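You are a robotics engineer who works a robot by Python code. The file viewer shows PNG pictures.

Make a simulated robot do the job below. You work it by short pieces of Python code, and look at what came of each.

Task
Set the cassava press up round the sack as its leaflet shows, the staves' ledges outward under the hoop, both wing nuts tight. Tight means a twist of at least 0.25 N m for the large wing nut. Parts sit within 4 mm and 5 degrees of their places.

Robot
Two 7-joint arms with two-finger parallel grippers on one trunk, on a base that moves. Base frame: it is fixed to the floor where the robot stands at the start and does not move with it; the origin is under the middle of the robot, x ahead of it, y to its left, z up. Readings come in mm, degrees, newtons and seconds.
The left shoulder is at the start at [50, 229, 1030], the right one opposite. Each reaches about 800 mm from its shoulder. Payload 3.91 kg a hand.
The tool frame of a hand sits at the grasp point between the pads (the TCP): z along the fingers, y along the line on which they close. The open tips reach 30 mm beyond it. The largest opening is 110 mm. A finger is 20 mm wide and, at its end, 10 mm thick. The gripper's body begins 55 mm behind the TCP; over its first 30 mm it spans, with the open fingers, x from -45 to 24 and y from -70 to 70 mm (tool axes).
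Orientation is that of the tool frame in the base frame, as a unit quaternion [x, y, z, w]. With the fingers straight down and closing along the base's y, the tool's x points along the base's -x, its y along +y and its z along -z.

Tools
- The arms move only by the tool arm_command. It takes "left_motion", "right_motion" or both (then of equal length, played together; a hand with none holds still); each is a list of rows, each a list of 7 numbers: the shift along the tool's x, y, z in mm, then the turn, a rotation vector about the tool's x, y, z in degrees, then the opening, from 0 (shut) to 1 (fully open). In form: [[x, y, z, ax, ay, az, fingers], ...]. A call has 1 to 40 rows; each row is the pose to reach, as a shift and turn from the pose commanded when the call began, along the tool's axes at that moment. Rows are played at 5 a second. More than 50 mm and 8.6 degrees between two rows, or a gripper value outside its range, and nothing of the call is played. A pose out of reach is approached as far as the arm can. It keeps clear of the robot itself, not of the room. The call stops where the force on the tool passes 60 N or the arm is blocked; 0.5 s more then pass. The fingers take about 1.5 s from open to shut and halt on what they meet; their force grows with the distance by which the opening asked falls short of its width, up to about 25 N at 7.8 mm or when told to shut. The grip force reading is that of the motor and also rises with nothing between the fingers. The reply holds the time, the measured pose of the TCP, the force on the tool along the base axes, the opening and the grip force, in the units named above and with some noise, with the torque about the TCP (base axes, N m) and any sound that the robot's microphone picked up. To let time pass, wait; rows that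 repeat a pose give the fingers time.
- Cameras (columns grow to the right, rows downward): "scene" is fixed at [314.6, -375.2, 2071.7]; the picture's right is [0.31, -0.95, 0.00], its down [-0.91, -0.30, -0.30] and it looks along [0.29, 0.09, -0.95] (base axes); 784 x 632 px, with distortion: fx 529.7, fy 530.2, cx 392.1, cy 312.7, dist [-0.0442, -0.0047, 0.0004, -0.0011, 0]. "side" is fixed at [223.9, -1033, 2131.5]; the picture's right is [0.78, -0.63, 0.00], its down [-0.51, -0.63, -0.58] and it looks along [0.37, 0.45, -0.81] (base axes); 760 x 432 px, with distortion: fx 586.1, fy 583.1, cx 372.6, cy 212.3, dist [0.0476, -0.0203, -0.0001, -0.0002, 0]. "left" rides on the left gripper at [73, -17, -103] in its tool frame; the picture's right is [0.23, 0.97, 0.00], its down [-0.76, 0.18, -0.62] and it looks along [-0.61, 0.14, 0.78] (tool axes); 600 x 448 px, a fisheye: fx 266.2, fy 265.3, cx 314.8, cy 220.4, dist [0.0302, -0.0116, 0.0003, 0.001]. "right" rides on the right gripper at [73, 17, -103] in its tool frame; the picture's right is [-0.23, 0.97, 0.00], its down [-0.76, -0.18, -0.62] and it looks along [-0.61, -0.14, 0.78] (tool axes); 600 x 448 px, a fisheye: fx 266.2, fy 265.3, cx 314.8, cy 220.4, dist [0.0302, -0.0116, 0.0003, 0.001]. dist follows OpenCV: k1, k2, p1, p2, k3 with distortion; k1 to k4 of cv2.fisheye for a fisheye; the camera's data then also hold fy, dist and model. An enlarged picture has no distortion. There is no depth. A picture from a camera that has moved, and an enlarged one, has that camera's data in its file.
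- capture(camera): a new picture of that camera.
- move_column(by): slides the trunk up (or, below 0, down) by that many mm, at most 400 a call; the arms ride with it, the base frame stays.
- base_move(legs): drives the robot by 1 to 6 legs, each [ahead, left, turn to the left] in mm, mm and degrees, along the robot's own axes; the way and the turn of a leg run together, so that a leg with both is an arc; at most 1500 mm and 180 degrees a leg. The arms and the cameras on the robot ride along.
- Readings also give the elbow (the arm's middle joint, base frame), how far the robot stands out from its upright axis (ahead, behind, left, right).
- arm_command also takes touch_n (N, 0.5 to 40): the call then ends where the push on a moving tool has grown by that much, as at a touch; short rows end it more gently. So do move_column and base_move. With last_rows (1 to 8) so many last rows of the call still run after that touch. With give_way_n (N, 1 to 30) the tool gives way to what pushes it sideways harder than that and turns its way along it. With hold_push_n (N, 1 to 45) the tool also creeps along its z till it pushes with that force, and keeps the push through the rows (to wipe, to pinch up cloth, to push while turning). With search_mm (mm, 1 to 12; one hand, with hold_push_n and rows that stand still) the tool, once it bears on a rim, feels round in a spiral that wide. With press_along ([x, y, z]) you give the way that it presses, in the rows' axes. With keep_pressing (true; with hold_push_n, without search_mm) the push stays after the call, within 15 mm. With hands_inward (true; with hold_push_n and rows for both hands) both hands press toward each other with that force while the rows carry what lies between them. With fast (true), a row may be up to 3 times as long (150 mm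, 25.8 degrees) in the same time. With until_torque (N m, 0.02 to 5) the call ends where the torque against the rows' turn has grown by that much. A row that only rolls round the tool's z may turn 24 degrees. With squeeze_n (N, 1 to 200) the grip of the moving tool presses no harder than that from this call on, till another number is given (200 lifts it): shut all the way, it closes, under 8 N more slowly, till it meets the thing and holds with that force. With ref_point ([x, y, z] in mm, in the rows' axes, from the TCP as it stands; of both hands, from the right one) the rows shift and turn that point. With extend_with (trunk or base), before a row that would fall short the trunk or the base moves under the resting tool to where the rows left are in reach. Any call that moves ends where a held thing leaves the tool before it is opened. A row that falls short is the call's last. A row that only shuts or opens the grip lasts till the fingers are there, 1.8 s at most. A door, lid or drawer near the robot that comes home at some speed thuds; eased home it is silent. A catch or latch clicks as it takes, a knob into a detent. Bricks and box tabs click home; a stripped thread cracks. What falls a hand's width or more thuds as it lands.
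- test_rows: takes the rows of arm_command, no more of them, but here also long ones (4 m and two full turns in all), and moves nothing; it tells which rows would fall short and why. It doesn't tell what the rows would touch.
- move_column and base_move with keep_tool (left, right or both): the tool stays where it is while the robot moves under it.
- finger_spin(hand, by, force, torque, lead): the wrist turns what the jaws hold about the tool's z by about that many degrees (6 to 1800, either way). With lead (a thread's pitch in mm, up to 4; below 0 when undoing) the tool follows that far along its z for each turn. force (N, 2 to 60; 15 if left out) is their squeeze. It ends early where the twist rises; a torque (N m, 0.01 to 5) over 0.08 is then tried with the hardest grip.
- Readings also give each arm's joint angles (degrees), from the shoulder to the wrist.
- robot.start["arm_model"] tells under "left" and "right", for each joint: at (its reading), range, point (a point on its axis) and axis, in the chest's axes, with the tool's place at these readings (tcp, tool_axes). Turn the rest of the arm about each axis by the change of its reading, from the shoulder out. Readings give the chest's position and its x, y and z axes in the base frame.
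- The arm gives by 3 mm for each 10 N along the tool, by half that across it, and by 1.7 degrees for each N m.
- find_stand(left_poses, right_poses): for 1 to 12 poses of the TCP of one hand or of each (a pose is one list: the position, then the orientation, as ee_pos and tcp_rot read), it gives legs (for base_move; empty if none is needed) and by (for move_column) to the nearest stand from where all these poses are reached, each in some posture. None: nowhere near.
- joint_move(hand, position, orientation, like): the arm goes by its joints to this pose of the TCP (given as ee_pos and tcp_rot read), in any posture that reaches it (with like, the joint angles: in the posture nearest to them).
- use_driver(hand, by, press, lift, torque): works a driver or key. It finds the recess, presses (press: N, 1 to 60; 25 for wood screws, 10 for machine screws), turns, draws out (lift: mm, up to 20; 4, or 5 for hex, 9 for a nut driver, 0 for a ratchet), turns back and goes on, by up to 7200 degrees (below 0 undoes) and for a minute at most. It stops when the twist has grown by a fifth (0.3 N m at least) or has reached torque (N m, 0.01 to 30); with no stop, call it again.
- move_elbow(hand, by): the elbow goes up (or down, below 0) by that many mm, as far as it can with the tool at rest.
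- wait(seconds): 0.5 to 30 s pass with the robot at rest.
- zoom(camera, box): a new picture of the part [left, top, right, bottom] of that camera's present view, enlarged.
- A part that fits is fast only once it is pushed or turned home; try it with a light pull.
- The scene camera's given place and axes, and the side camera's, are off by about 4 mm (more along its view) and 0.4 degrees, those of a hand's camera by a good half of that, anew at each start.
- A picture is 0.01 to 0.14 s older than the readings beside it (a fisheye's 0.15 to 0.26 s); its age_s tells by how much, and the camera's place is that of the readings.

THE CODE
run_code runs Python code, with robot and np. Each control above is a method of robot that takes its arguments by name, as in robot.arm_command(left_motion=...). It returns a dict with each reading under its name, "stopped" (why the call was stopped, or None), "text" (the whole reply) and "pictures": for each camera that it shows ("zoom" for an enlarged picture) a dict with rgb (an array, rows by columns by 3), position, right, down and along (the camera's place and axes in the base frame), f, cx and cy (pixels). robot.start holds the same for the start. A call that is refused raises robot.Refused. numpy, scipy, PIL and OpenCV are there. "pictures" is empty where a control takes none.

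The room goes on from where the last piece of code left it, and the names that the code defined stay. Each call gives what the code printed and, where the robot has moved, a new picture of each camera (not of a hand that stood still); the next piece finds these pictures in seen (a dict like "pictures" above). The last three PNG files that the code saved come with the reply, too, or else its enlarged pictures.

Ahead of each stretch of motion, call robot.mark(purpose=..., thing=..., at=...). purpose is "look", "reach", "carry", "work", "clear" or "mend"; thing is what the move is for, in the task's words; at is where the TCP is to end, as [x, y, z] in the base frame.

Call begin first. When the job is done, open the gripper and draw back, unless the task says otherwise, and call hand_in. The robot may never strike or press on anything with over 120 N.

Request:
begin()

```text
The code runs in /workdir/runs/start0.
time: 0.0
left_ee_pos: [478.9, 46.7, 1052.5]
left_tcp_rot: [0.0, 1.0, -0.001, 0.0]
left_force: [-0.2, 0.3, -0.6]
left_ft_torque: [-0.01, 0.01, 0.03]
left_width: 109.9
left_grasp_force: 0.1
left_joint angles: [114.4, 15.4, -86.8, 73.8, -69.5, 105.4, -118.0]
left_elbow: [328.5, 292.6, 1158.2]
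right_ee_pos: [311.4, -277.5, 1047.0]
right_tcp_rot: [0.0, 1.0, 0.0, -0.001]
right_force: [0.3, -0.2, -0.7]
right_ft_torque: [0.02, 0.03, 0.02]
right_width: 110.0
right_grasp_force: 0.2
right_joint angles: [-6.7, 124.4, 35.7, 120.7, -47.2, 92.4, -135.1]
right_elbow: [86.4, -478.8, 1210.7]
trunk travel left (down, up): [-250.0, 253.0]
robot x, y, heading: [2.0, 1.5, 0.4]
stands out: [524.0, 295.0, 355.0, 552.0]
chest position: [-0.4, 0.8, 1030.6]
chest axes: [[1.0, 0.0, 0.0], [0.0, 1.0, 0.0], [0.0, 0.0, 1.0]]
at 0 s; pictures: scene, right, left, side
```

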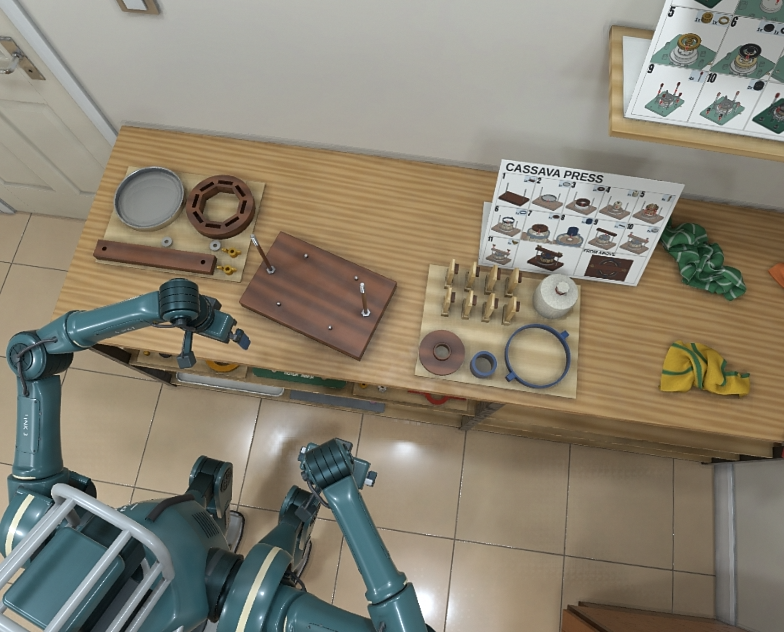

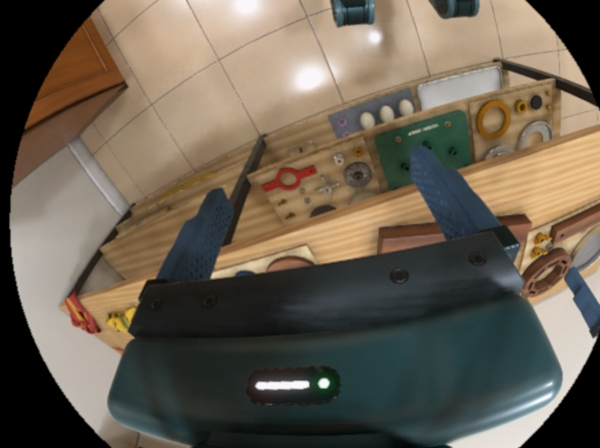

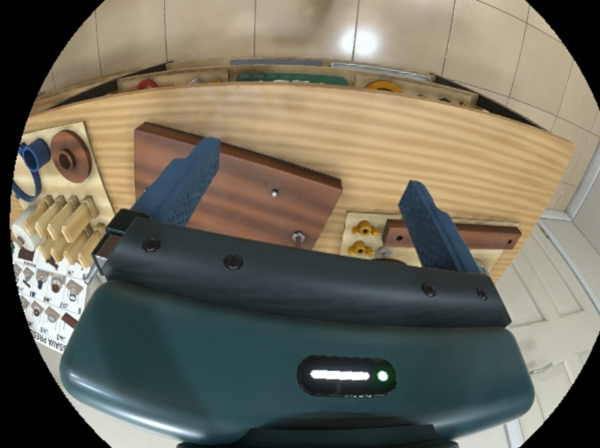

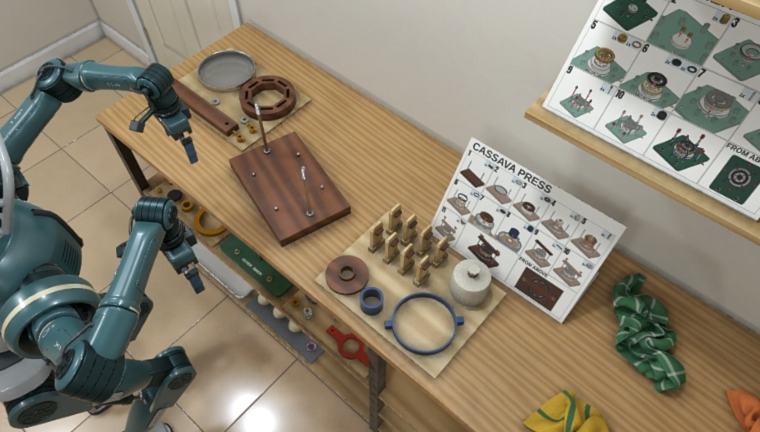

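```python
from PIL import Image
print(robot.start.keys())
print(robot.start["arm_model"])
r=robot.zoom(camera="scene", box=[475,150,690,295])
p=r["pictures"]["zoom"]; print({k:v for k,v in p.items() if k!='rgb'}, p['rgb'].shape)
Image.fromarray(p['rgb']).save('leaf.png')
r=robot.zoom(camera="side", box=[430,130,630,330])
p=r["pictures"]["zoom"]
Image.fromarray(p['rgb']).save('leaf2.png')
```

```text
dict_keys(['stopped', 'text', 'time', 'left_ee_pos', 'left_tcp_rot', 'left_force', 'left_ft_torque', 'left_width', 'left_grasp_force', 'left_joint angles', 'left_elbow', 'right_ee_pos', 'right_tcp_rot', 'right_force', 'right_ft_torque', 'right_width', 'right_grasp_force', 'right_joint angles', 'right_elbow', 'trunk travel left (down, up)', 'robot x, y, heading', 'stands out', 'chest position', 'chest axes', 'pictures', 'arm_model'])
{'left': {'at': [114.37, 15.35, -86.77, 73.85, -69.5, 105.35, -118.03], 'range': [[-66.0, 170.0], [-23.0, 147.0], [-147.0, 147.0], [2.0, 144.0], [-164.0, 164.0], [-115.0, 115.0], [-172.0, 172.0]], 'point': [[50.0, 164.6, 0.0], [50.0, 229.0, 0.0], [131.7, 253.6, 37.0], [326.7, 291.8, 126.6], [385.8, 220.6, 158.7], [478.3, 46.9, 212.7], [478.3, 46.9, 157.7]], 'axis': [[0.0, -1.0, 0.0], [-0.4126, 0.0, 0.9109], [-0.8784, -0.2648, -0.3979], [0.4256, -0.0543, -0.9033], [-0.4533, 0.8511, -0.2647], [0.8826, 0.4701, -0.0001], [0.0001, 0.0, 1.0]], 'slides': [False, False, False, False, False, False, False], 'tcp': [478.3, 46.9, 22.7], 'tool_axes': [[-1.0, -0.0001, 0.0001], [-0.0001, 1.0, 0.0], [-0.0001, 0.0, -1.0]]}, 'right': {'at': [-6.74, 124.44, 35.69, 120.7, -47.22, 92.37, -135.12], 'range': [[-66.0, 170.0], [-23.0, 147.0], [-147.0, 147.0], [2.0, 144.0], [-164.0, 164.0], [-115.0, 115.0], [-172.0, 172.0]], 'point': [[50.0, -164.6, 0.0], [50.0, -229.0, 0.0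], [56.2, -305.7, 52.2], [87.8, -478.1, 181.8], [165.8, -421.2, 199.4], [310.2, -277.4, 208.0], [310.3, -277.4, 153.0]], 'axis': [[0.0, -1.0, 0.0], [-0.9931, 0.0, 0.1173], [0.0663, -0.8247, 0.5617], [-0.5009, 0.4594, 0.7336], [0.7082, 0.7048, 0.0422], [-0.7054, 0.7088, 0.0004], [0.0003, 0.0009, -1.0]], 'slides': [False, False, False, False, False, False, False], 'tcp': [310.3, -277.3, 18.0], 'tool_axes': [[-1.0, 0.0003, -0.0003], [0.0003, 1.0, 0.0009], [0.0003, 0.0009, -1.0]]}}
{'position': array([ 314.6, -375.2, 2071.7]), 'right': array([ 0.3117, -0.9502,  0.    ]), 'down': array([-0.9051, -0.2969, -0.3043]), 'along': array([ 0.2892,  0.0949, -0.9526]), 'f': 1873.8, 'cx': -293.8, 'cy': 643.2, 'age_s': 0.042} (636, 784, 3)
at 0 s; pictures: leaf.png, leaf2.png
```

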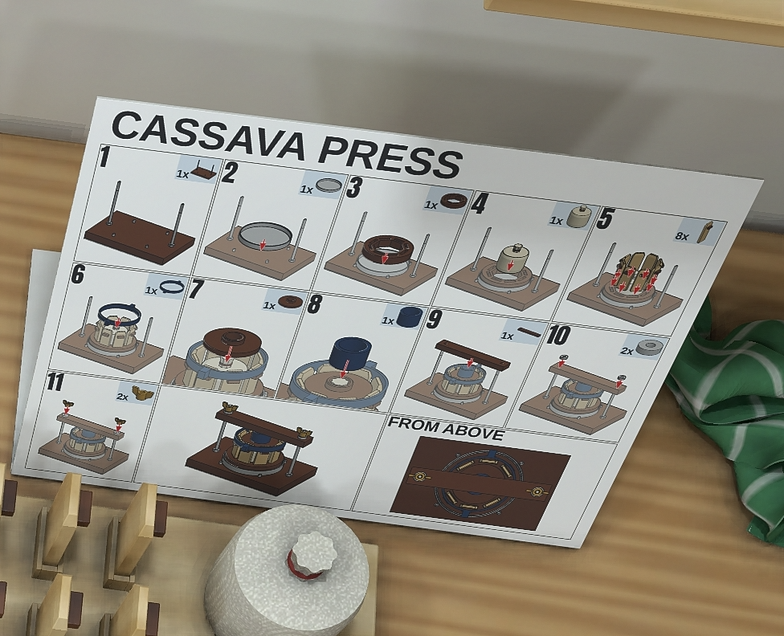

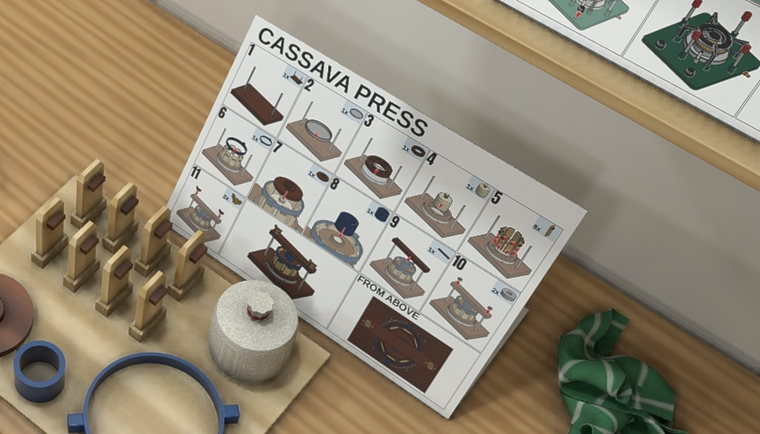

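```python
def Z(cam,box,name):
    r=robot.zoom(camera=cam, box=list(box))
    p=r["pictures"]["zoom"]
    Image.fromarray(p['rgb']).save(name)
    return p
a=Z("scene",[490,165,600,250],'a.png')
b=Z("scene",[575,175,680,255],'b.png')
c=Z("scene",[515,230,640,290],'c.png')
```

```text
at 0 s; pictures: a.png, b.png, c.png
```

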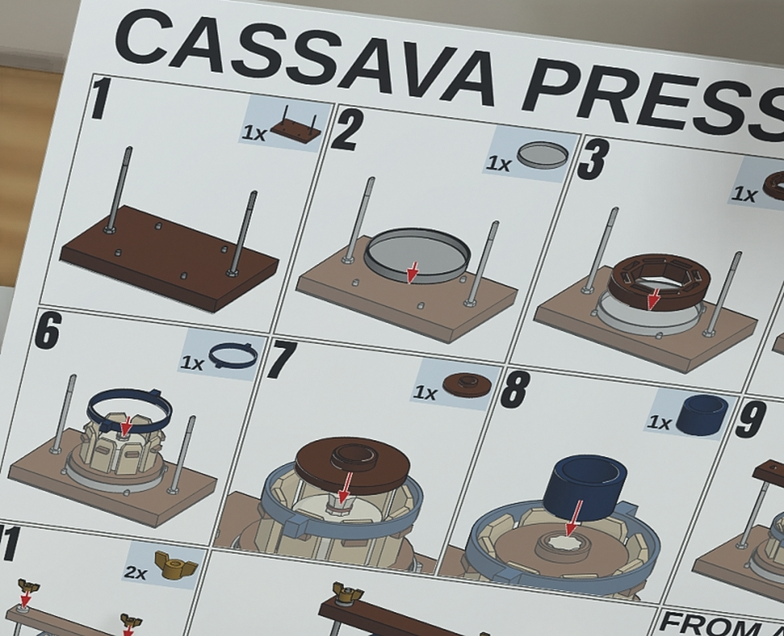

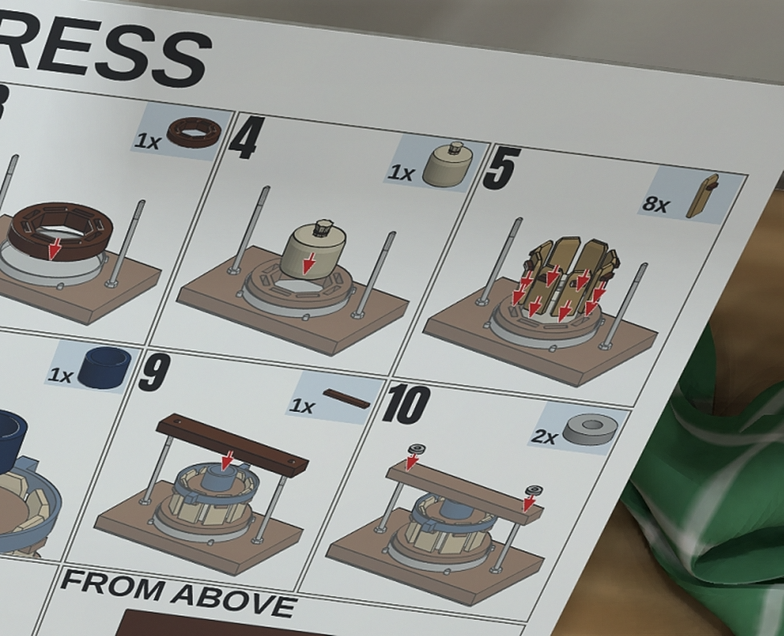

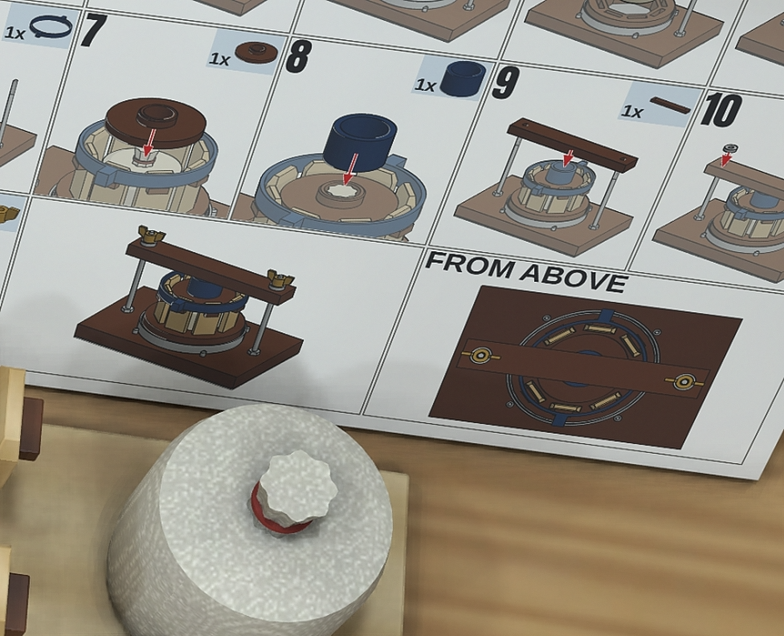

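```python
a=Z("scene",[85,155,275,295],'a.png')
b=Z("scene",[230,220,410,370],'b.png')
c=Z("scene",[405,250,595,405],'c.png')
```

```text
at 0 s; pictures: a.png, b.png, c.png
```

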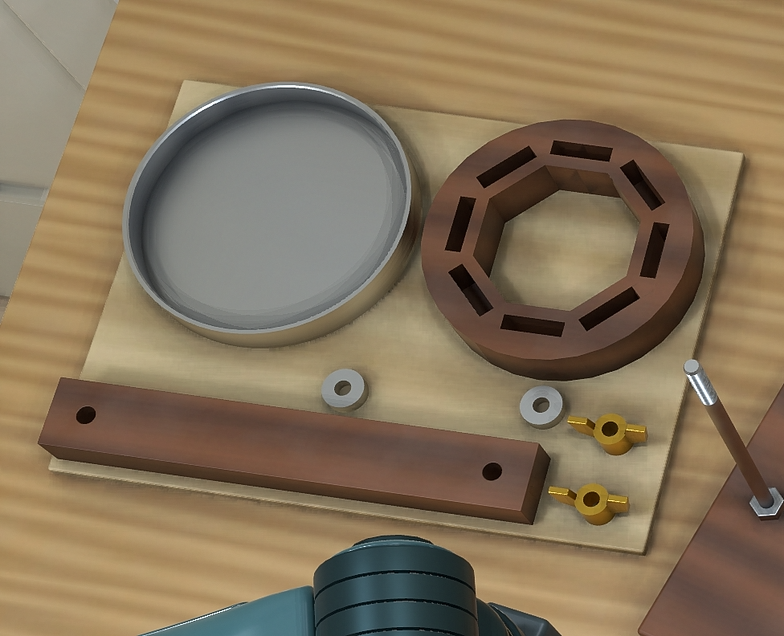

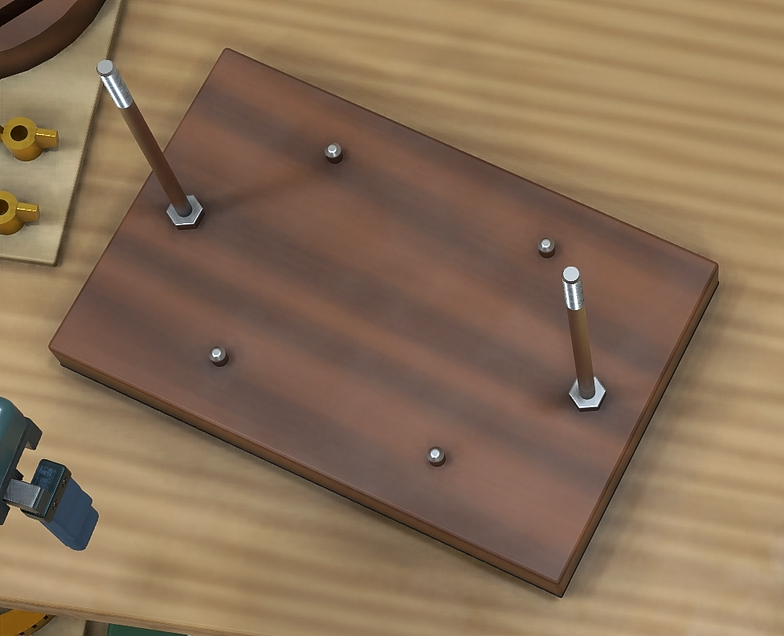

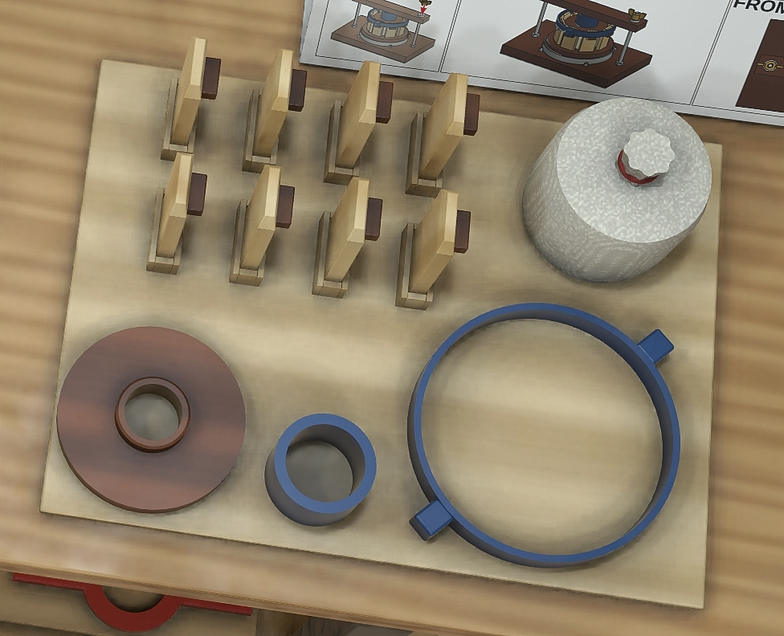

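```python
a2=Z("side",[160,40,320,150],'a.png')
b2=Z("side",[210,100,370,250],'b.png')
c2=Z("side",[305,195,515,380],'c.png')
```

```text
at 0 s; pictures: a.png, b.png, c.png
```

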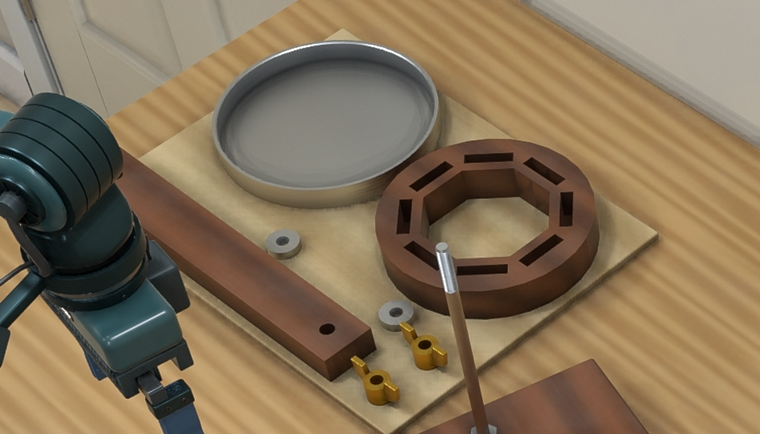

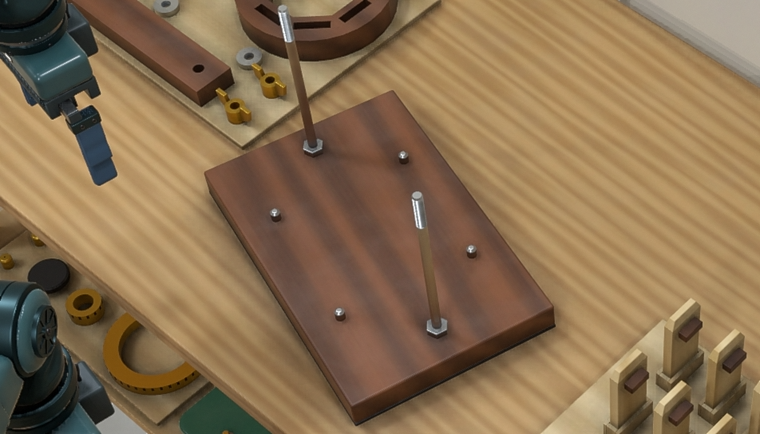

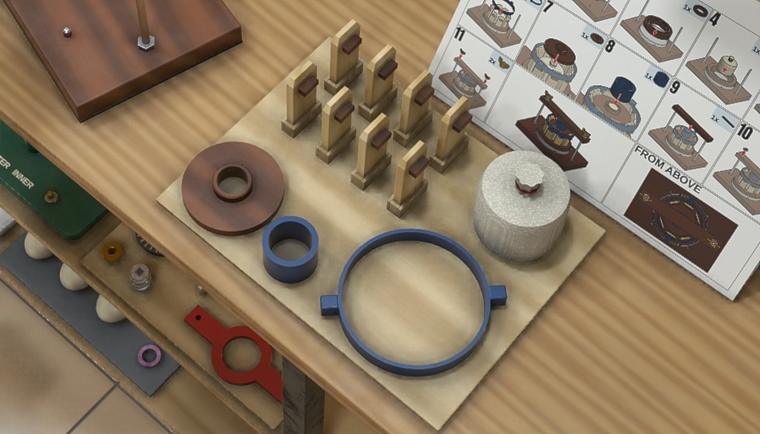

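```python
import cv2
from scipy.spatial.transform import Rotation as Rot
from scipy.optimize import least_squares
np.set_printoptions(precision=1,suppress=True,linewidth=160)
def ray(p,uv):
    u,v=uv
    f=p['f']; fy=p.get('fy',f)
    if 'dist' in p and p['dist'] is not None:
        K=np.array([[f,0,p['cx']],[0,fy,p['cy']],[0,0,1.]])
        pt=np.array([[[u,v]]],float)
        if 'fish' in str(p.get('model','')):
            x,y=cv2.fisheye.undistortPoints(pt,K,np.array(p['dist'],float)[:4])[0,0]
        else:
            x,y=cv2.undistortPoints(pt,K,np.array(p['dist'],float))[0,0]
    else:
        x=(u-p['cx'])/f; y=(v-p['cy'])/fy
    d=x*np.array(p['right'])+y*np.array(p['down'])+np.array(p['along'])
    return np.array(p['position'],float), d/np.linalg.norm(d)
def tri(*obs):
    A=np.zeros((3,3));b=np.zeros(3);rs=[]
    for p,uv in obs:
        o,d=ray(p,uv);M=np.eye(3)-np.outer(d,d);A+=M;b+=M@o;rs.append((o,M))
    X=np.linalg.solve(A,b)
    return X,[round(float(np.linalg.norm(M@(X-o))),1) for o,M in rs]
def onz(p,uv,z):
    o,d=ray(p,uv);return o+d*(z-o[2])/d[2]
def proj(p,X):
    X=np.atleast_2d(np.array(X,float))-np.array(p['position'])
    C=np.stack([X@np.array(p['right']),X@np.array(p['down']),X@np.array(p['along'])],1)
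    f=p['f']; fy=p.get('fy',f)
    if 'dist' in p and p['dist'] is not None:
        K=np.array([[f,0,p['cx']],[0,fy,p['cy']],[0,0,1.]])
        if 'fish' in str(p.get('model','')):
            r=np.hypot(C[:,0],C[:,1]);th=np.arctan2(r,C[:,2]);k=p['dist']
            td=th*(1+k[0]*th**2+k[1]*th**4+k[2]*th**6+k[3]*th**8)
            s=td/np.maximum(r,1e-9)
            return np.stack([f*s*C[:,0]+p['cx'],fy*s*C[:,1]+p['cy']],1)
        return cv2.projectPoints(C,np.zeros(3),np.zeros(3),K,np.array(p['dist'],float))[0][:,0]
    return np.stack([f*C[:,0]/C[:,2]+p['cx'],fy*C[:,1]/C[:,2]+p['cy']],1)
for k,p in robot.start['pictures'].items(): print(k,{kk:v for kk,v in p.items() if kk!='rgb'})
pts={'rodL_top':(b,(105,67),b2,(283,9)),'rodR_top':(b,(571,274),b2,(417,196)),
'pinFL':(b,(333,151),b2,(403,155)),'pinFR':(b,(546,244),b2,(471,249)),'pinNL':(b,(218,354),b2,(275,212)),'pinNR':(b,(435,454),b2,(339,312)),
'cFL':(b,(226,48),b2,(393,91)),'cFR':(b,(718,263),b2,(553,308)),'cNL':(b,(50,347),b2,(205,173)),'cNR':(b,(560,583),b2,(354,408)),
'wash1':(a,(343,387),a2,(283,240)),'wash2':(a,(541,405),a2,(396,312)),'nut1':(a,(610,429),a2,(425,345)),'nut2':(a,(591,499),a2,(376,380)),'barR':(a,(492,471),a2,(327,328)),
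'matL_FR':(a,(744,153),a2,(658,234)),'matL_FL':(a,(184,81),a2,(343,29)),
'knot':(c,(650,152),c2,(530,177)),'spacer':(c,(326,460),c2,(290,238)),'disc':(c,(152,413),c2,(232,179)),'matR_NR':(c,(703,607),c2,(437,428)),'matR_NL':(c,(41,511),c2,(157,201)),'matR_FR':(c,(722,144),c2,(605,231)),
'ring':(a,(558,238),a2,(486,213)),'tray':(a,(267,208),a2,(326,115)),'hoop':(c,(548,429),c2,(414,298))}
for k,(p,u,q,v) in pts.items(): print(k,*tri((p,u),(q,v)))
```

```text
scene {'position': array([ 314.6, -375.2, 2071.7]), 'right': array([ 0.3, -1. ,  0. ]), 'down': array([-0.9, -0.3, -0.3]), 'along': array([ 0.3,  0.1, -1. ]), 'f': 529.7, 'cx': 392.1, 'cy': 312.7, 'fy': 530.2, 'dist': array([-0., -0.,  0., -0.,  0.]), 'model': 'radial', 'age_s': 0.042}
right {'position': array([ 235.7, -259.8, 1152.4]), 'right': array([0.2, 1. , 0. ]), 'down': array([ 0.8, -0.2,  0.6]), 'along': array([ 0.6, -0.1, -0.8]), 'f': 266.2, 'cx': 314.8, 'cy': 220.4, 'fy': 265.3, 'dist': array([ 0., -0.,  0.,  0.]), 'model': 'fisheye', 'age_s': 0.18}
left {'position': array([ 404.3,   31.1, 1155.1]), 'right': array([-0.2,  1. , -0. ]), 'down': array([0.8, 0.2, 0.6]), 'along': array([ 0.6,  0.1, -0.8]), 'f': 266.2, 'cx': 314.8, 'cy': 220.4, 'fy': 265.3, 'dist': array([ 0., -0.,  0.,  0.]), 'model': 'fisheye', 'age_s': 0.225}
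side {'position': array([  223.9, -1033. ,  2131.5]), 'right': array([ 0.8, -0.6,  0. ]), 'down': array([-0.5, -0.6, -0.6]), 'along': array([ 0.4,  0.5, -0.8]), 'f': 586.1, 'cx': 372.6, 'cy': 212.3, 'fy': 583.1, 'dist': array([ 0., -0., -0., -0.,  0.]), 'model': 'radial', 'age_s': 0.043}
rodL_top [720.3  90.  988.4] [1.8, 1.8]
rodR_top [ 684.  -185.8  994.2] [1.4, 1.4]
pinFL [783.4  15.6 797.2] [2.5, 2.5]
pinFR [ 765.2 -130.5  798.5] [2.0, 2.0]
pinNL [637.4  32.8 799.6] [2.8, 2.8]
pinNR [ 619.1 -112.3  798.5] [2.3, 2.3]
cFL [834.7 111.  780.9] [2.4, 2.4]
cFR [ 789.8 -232.7  786.6] [1.4, 1.4]
cNL [613.9 136.8 783.2] [2.9, 2.9]
cNR [ 571.  -206.9  787.2] [2.6, 2.6]
wash1 [718.2 405.3 761.9] [3.1, 3.1]
wash2 [746.9 271.4 764. ] [2.9, 2.9]
nut1 [741.6 215.5 774.2] [2.8, 2.8]
nut2 [690.9 206.8 775.2] [2.6, 2.6]
barR [687.  273.2 782.8] [3.0, 3.0]
matL_FR [973.8 220.3 752.8] [2.0, 2.0]
matL_FL [908.7 631.4 743.3] [3.2, 3.2]
knot [ 870.5 -630.2  874. ] [0.6, 0.6]
spacer [ 648.2 -502.7  813.7] [1.9, 1.9]
disc [ 649.6 -396.7  793.3] [2.8, 2.8]
matR_NR [ 642.7 -746.   771.7] [1.8, 1.8]
matR_NL [ 577.3 -349.9  760. ] [2.4, 2.4]
matR_FR [ 942.2 -696.7  764.3] [1.4, 1.4]
ring [857.3 300.1 786.8] [2.9, 2.9]
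tray [824.5 511.9 767.3] [3.5, 3.5]
hoop [ 715.9 -629.2  785. ] [1.1, 1.1]
at 0 s; pictures: none, as the robot has not moved
```

```python
l1=Z("left",[120,100,360,280],'a.png')
l2=Z("left",[330,170,540,300],'b.png')
r1=Z("right",[360,170,600,330],'c.png')
for q in (l1,l2,r1): print({kk:(np.round(v,4).tolist() if not isinstance(v,str) else v) for kk,v in q.items() if kk!='rgb'})
for i in range(5):
    r=robot.capture(camera='left'); print(r['text'][:300]); p=r['pictures']['left']; print(p['position'].tolist(),p['along'].tolist())
```

```text
{'position': [404.3, 31.1, 1155.1], 'right': [-0.2272, 0.9738, -0.0001], 'down': [0.7613, 0.1776, 0.6235], 'along': [0.6072, 0.1415, -0.7818], 'f': 523.8, 'cx': 504.1, 'cy': 383.8, 'age_s': 0.225}
{'position': [404.3, 31.1, 1155.1], 'right': [-0.2272, 0.9738, -0.0001], 'down': [0.7613, 0.1776, 0.6235], 'along': [0.6072, 0.1415, -0.7818], 'f': 551.2, 'cx': -31.8, 'cy': 257.0, 'age_s': 0.225}
{'position': [235.7, -259.8, 1152.4], 'right': [0.228, 0.9737, 0.0001], 'down': [0.7604, -0.1782, 0.6245], 'along': [0.608, -0.1423, -0.7811], 'f': 243.9, 'cx': 76.8, 'cy': 76.8, 'age_s': 0.18}
taken
[404.3, 31.1, 1155.1] [0.6072, 0.1415, -0.7818]
taken
[404.3, 31.1, 1155.1] [0.6072, 0.1415, -0.7818]
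taken
[404.3, 31.1, 1155.1] [0.6072, 0.1415, -0.7818]
taken
[404.3, 31.1, 1155.1] [0.6072, 0.1415, -0.7818]
taken
[404.3, 31.1, 1155.1] [0.6072, 0.1415, -0.7818]
at 0 s; pictures: a.png, b.png, c.png
```

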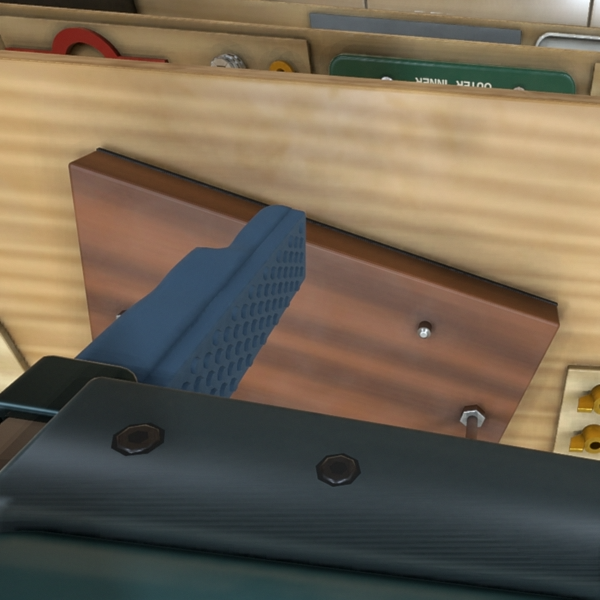

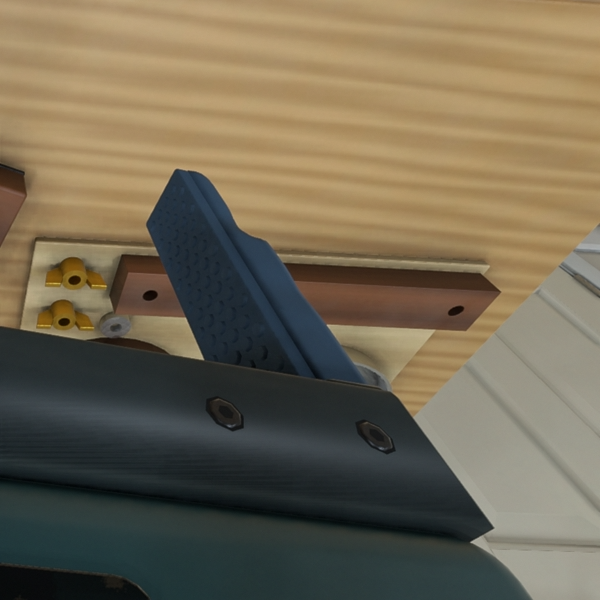

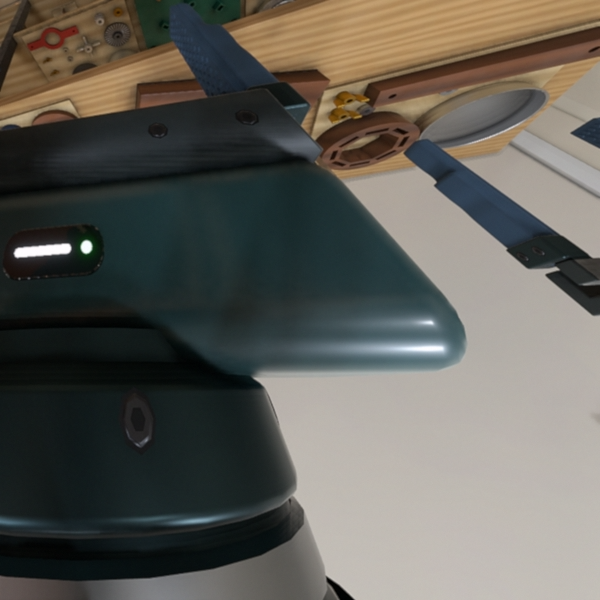

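```python
from PIL import ImageDraw
CAM={k:{kk:v for kk,v in p.items() if kk!='rgb'} for k,p in robot.start['pictures'].items()}
SZ={'scene':(784,632),'side':(760,432),'left':(600,448),'right':(600,448)}
def zoom_at(cam,X,camdata=None,mag=6):
    cd=camdata or CAM[cam]
    u,v=proj(cd,X)[0]
    W,H=SZ[cam]; w=W/mag/2; h=H/mag/2
    if cam in('left','right'): w=h=300/mag
    u=min(max(u,w),W-w); v=min(max(v,h),H-h)
    r=robot.zoom(camera=cam,box=[int(round(u-w)),int(round(v-h)),int(round(u+w)),int(round(v+h))])
    p=r['pictures']['zoom']; p['cam']=cam
    return p
def mosaic(items,name,half=40,sc=3,cols=4):
    # items: (label,p,uv)
    T=2*half*sc
    rows=(len(items)+cols-1)//cols
    M=Image.new('RGB',(cols*T,rows*T))
    for i,(lab,p,uv) in enumerate(items):
        A=np.array([[sc,0,T/2-sc*uv[0]],[0,sc,T/2-sc*uv[1]]],float)
        t=cv2.warpAffine(p['rgb'],A,(T,T),flags=cv2.INTER_CUBIC)
        im=Image.fromarray(t); d=ImageDraw.Draw(im)
        c0=T/2
        for s in (-1,1):
            d.line([c0+s*5,c0,c0+s*14,c0],fill=(0,255,0)); d.line([c0,c0+s*5,c0,c0+s*14],fill=(0,255,0))
        d.point([c0,c0],fill=(255,0,0))
        d.rectangle([0,0,T-1,T-1],outline=(0,0,0)); d.text((4,3),f"{i}:{lab}",fill=(255,255,0))
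        M.paste(im,((i%cols)*T,(i//cols)*T))
    M.save(name)
OBS={}
for k,(p,u,q,v) in pts.items():
    if k in('knot','spacer','disc','ring','tray','hoop'): continue
    OBS[k]={}
    for cam,pp,uu in(('scene',p,u),('side',q,v)):
        o,d=ray(pp,uu); X=o+1400*d
        z=zoom_at(cam,X); OBS[k][cam]=[z,proj(z,X)[0]]
keys=list(OBS)
mosaic([(k,*OBS[k]['scene']) for k in keys],'a.png',half=25,sc=4,cols=5)
mosaic([(k,*OBS[k]['side']) for k in keys],'b.png',half=25,sc=4,cols=5)
print(z['f'],z['rgb'].shape)
```

```text
3518.2 (434, 760, 3)
at 0 s; pictures: a.png, b.png
```

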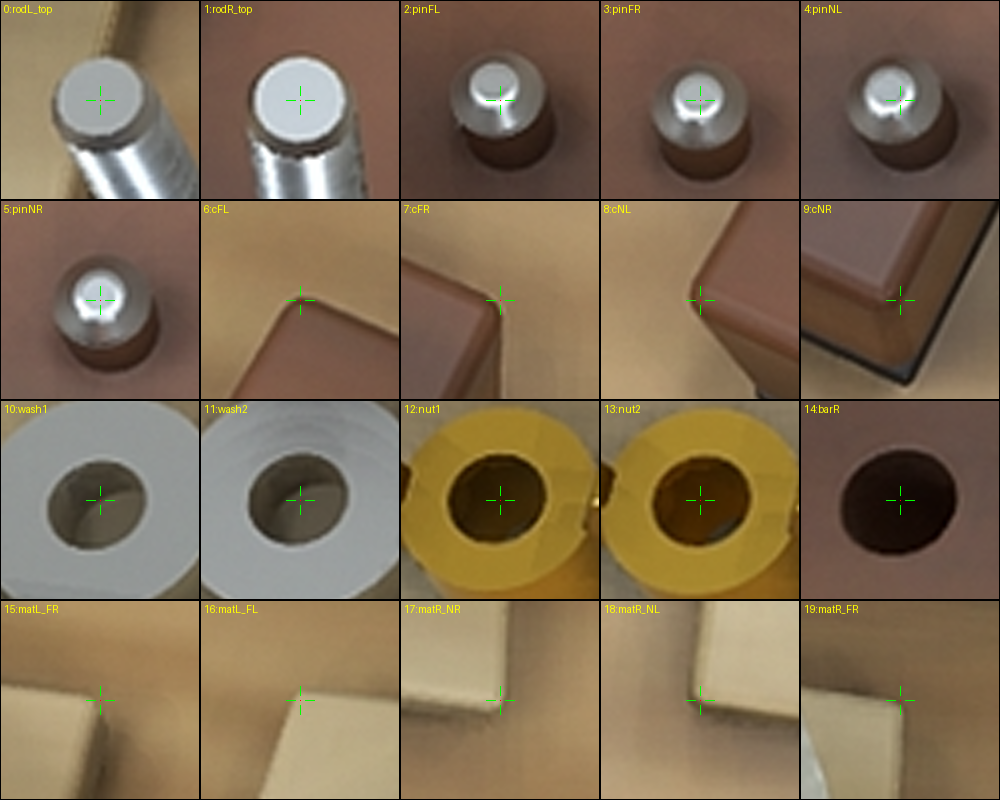

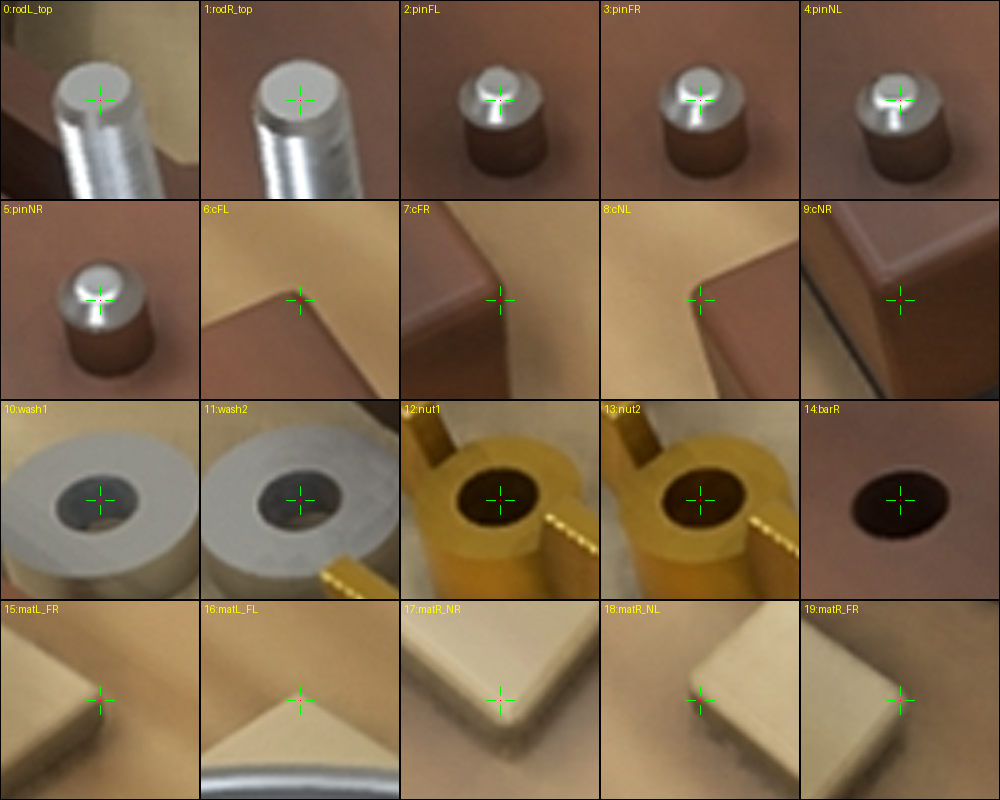

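```python
sc_=[(99,96),(100,100),(94,81),(98,93),(89,86),(99,91),(98,94),(102,102),(89,99),(88,103),(97,105),(98,99),(97,98),(101,101),(99,102),(98,98),(98,92),(103,111),(96,100),(102,103)]
sd_=[(95,87),(100,89),(97,79),(101,81),(95,86),(99,79),(96,88),(99,90),(92,86),(85,82),(97,104),(100,100),(97,97),(104,97),(100,105),(103,94),(100,92),(108,127),(87,83),(103,97)]
def strip(p): return {k:v for k,v in p.items() if k!='rgb'}
LM=[]  # (name, cam, camdata, uv, sigma_px)
for k,s1,s2 in zip(keys,sc_,sd_):
    for cam,s in(('scene',s1),('side',s2)):
        z,uv=OBS[k][cam]
        LM.append((k,cam,strip(z),uv+(np.array(s)-100)/4.,1.2 if k[0] in 'cm' else 0.5))
items=[]
for k,pp,uu in [('pinNL',l1,(424,332)),('cNR',l1,(69,164)),('cNL',l1,(559,324)),('nut2',l2,(75,280)),('nut1',l2,(64,322)),('wash2',l2,(115,328)),('barR',l2,(150,295)),('barL',l2,(456,311))]:
    o,d=ray(pp,uu);X=o+400*d
    z=zoom_at('left',X); items.append((k,z,proj(z,X)[0]))
o,d=ray(a,(86,415));X=o+1400*d;z=zoom_at('scene',X);items.append(('barL',z,proj(z,X)[0]))
mosaic(items,'a.png',half=25,sc=4,cols=5)
l3=Z("left",[0,110,140,280],'b.png')
h1=Z("scene",[150,270,270,380],'c.png')
```

```text
at 0 s; pictures: a.png, b.png, c.png
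```

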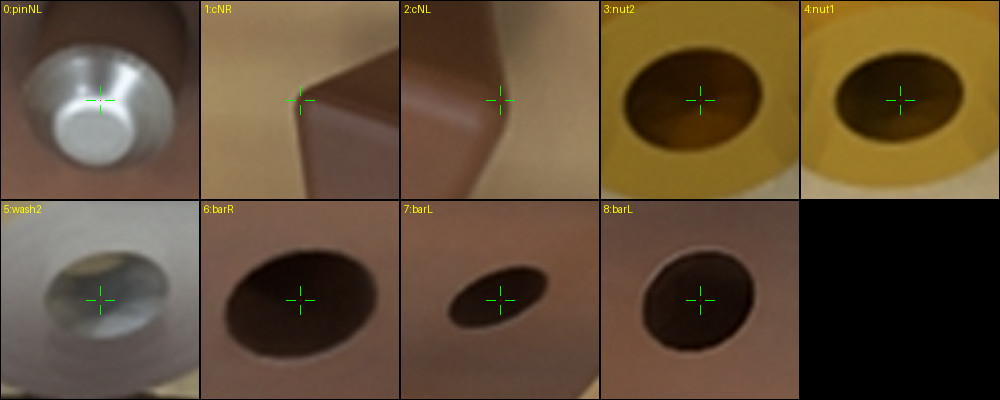

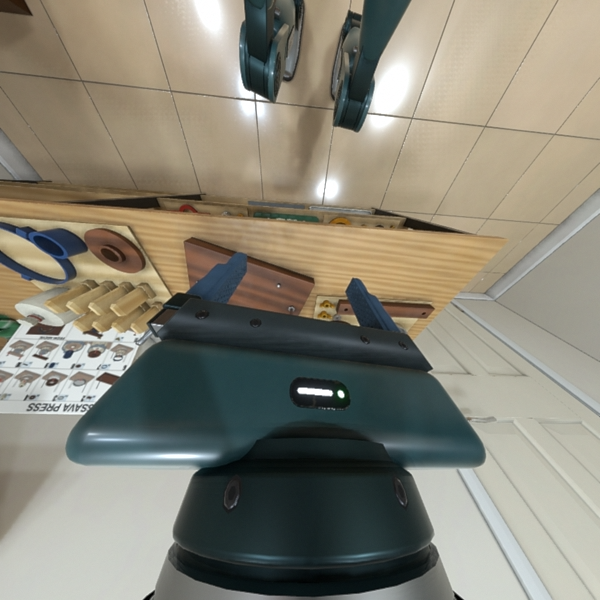

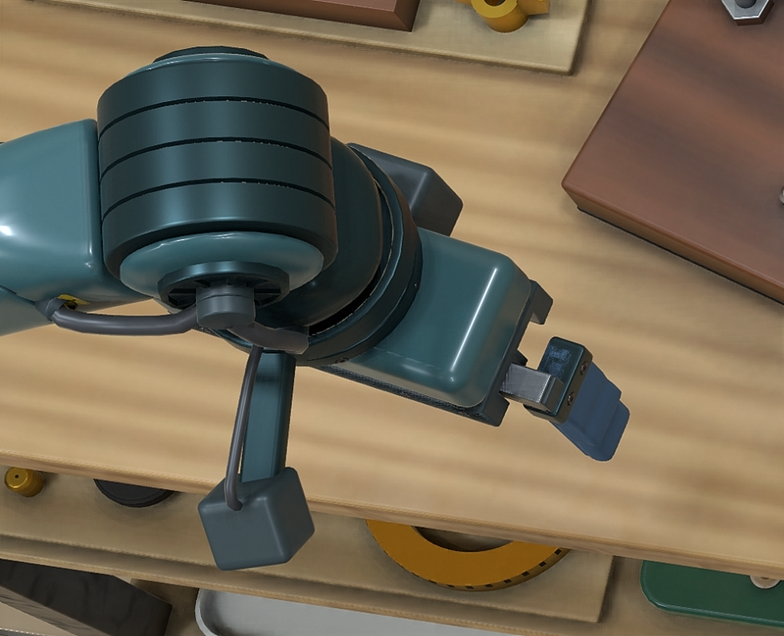

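```python
def addLM(items,cams,loc,sig=0.7,sc=4.):
    for (k,z,uv),cam,s in zip(items,cams,loc):
        if s is None: continue
        LM.append((k,cam,strip(z),np.array(uv)+(np.array(s)-100)/sc,sig))
addLM(items,['left']*8+['scene'],[(94,135),None,None,(93,100),(99,97),(106,94),(101,104),(99,97),(99,100)])
fl=[(84,81),(173,92),(256,101),(412,118),(484,125)]
FL=[onz(l3,u,0) for u in fl]
print(np.array(FL))
e=(FL[3]-FL[0])/4; n=np.array([-e[1],e[0],0]); n*=np.sign(n[0]); print(e,n,np.linalg.norm(e))
G={}
for i in range(-3,5):
    for j in(-1,0,1):
        G[(i,j)]=FL[0]+e*i+n*j
im=Image.fromarray(robot.start['pictures']['scene']['rgb']);d=ImageDraw.Draw(im)
for k,X in G.items():
    u,v=proj(CAM['scene'],X)[0]; d.ellipse([u-3,v-3,u+3,v+3],outline=(255,0,0)); d.text((u+4,v),str(k),fill=(255,255,0))
im.save('a.png')
im=Image.fromarray(robot.start['pictures']['right']['rgb']);d=ImageDraw.Draw(im)
for k,X in G.items():
    u,v=proj(CAM['right'],X)[0]; d.ellipse([u-3,v-3,u+3,v+3],outline=(255,0,0)); d.text((u+4,v),str(k),fill=(255,255,0))
im.save('b.png')
im=Image.fromarray(robot.start['pictures']['side']['rgb']);d=ImageDraw.Draw(im)
for k,X in G.items():
    u,v=proj(CAM['side'],X)[0]; d.ellipse([u-3,v-3,u+3,v+3],outline=(255,0,0)); d.text((u+4,v),str(k),fill=(255,255,0))
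im.save('c.png')
```

```text
[[  251.1 -1046.1     0. ]
 [  189.4  -648.6     0. ]
 [  124.8  -256.8     0. ]
 [   -5.1   532.9     0. ]
 [  -71.6   920.4     0. ]]
[-64.1 394.8   0. ] [394.8  64.1  -0. ] 399.93386351153885
at 0 s; pictures: a.png, b.png, c.png
```

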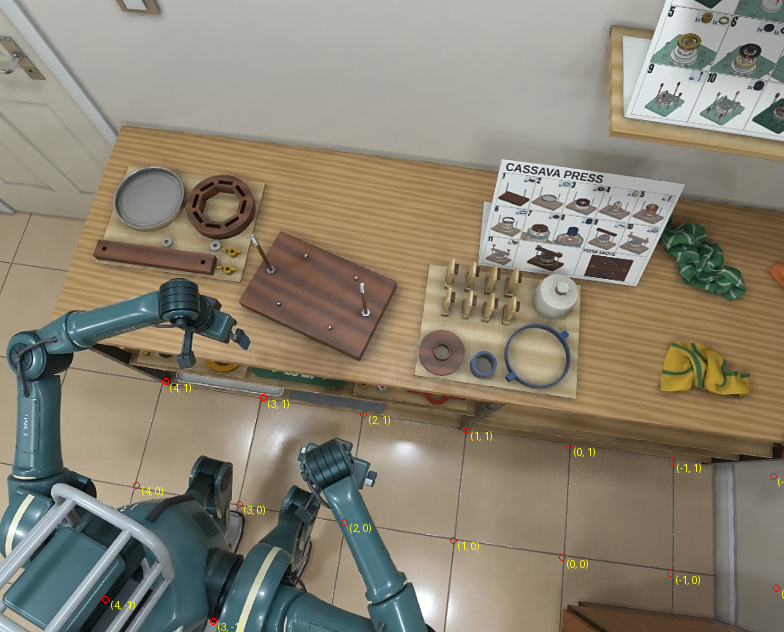

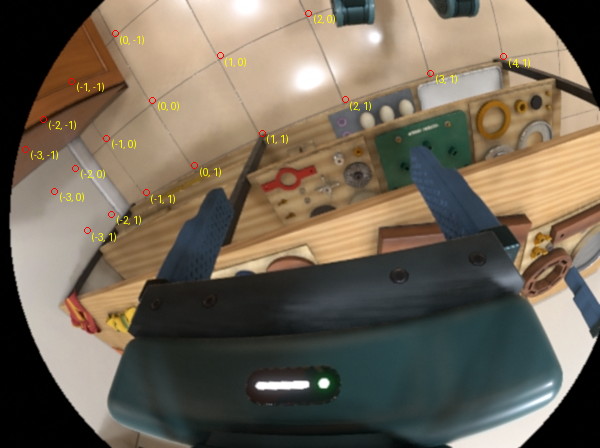

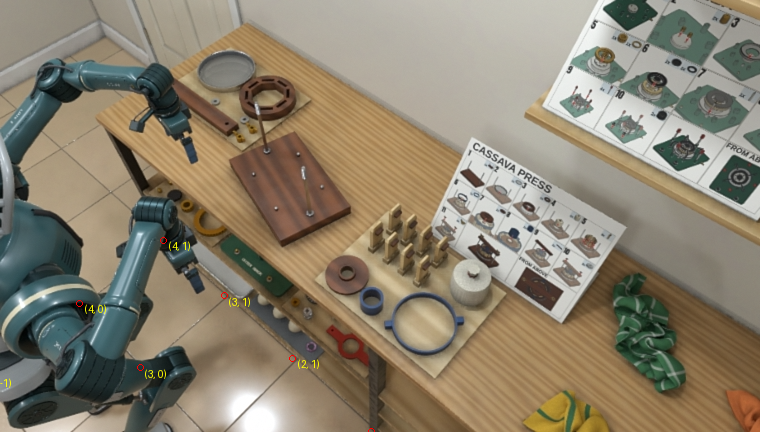

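```python
G[(5,0)]=FL[0]+e*5; G[(5,1)]=FL[0]+e*5+n; G[(6,1)]=FL[0]+e*6+n;G[(6,0)]=FL[0]+e*6
sel=[('scene',(4,0)),('scene',(1,0)),('scene',(0,0)),('scene',(-1,0)),('scene',(3,1)),('scene',(0,1)),('scene',(2,1)),
('side',(3,1)),('side',(2,1)),('side',(5,1)),('side',(6,1)),
('right',(0,0)),('right',(1,0)),('right',(2,0)),('right',(2,1)),('right',(3,1)),
('left',(1,0)),('left',(2,0)),('left',(4,0)),('left',(2,1)),('left',(5,0)),('left',(0,0))]
items=[]
for cam,k in sel:
    try:
        z=zoom_at(cam,G[k],mag=6 if cam in('scene','side') else 6); items.append((f'{cam}{k}',z,proj(z,G[k])[0]))
    except Exception as ex: print(cam,k,ex)
mosaic(items,'a.png',half=50,sc=2,cols=6)
```

```text
at 0 s; pictures: a.png
```

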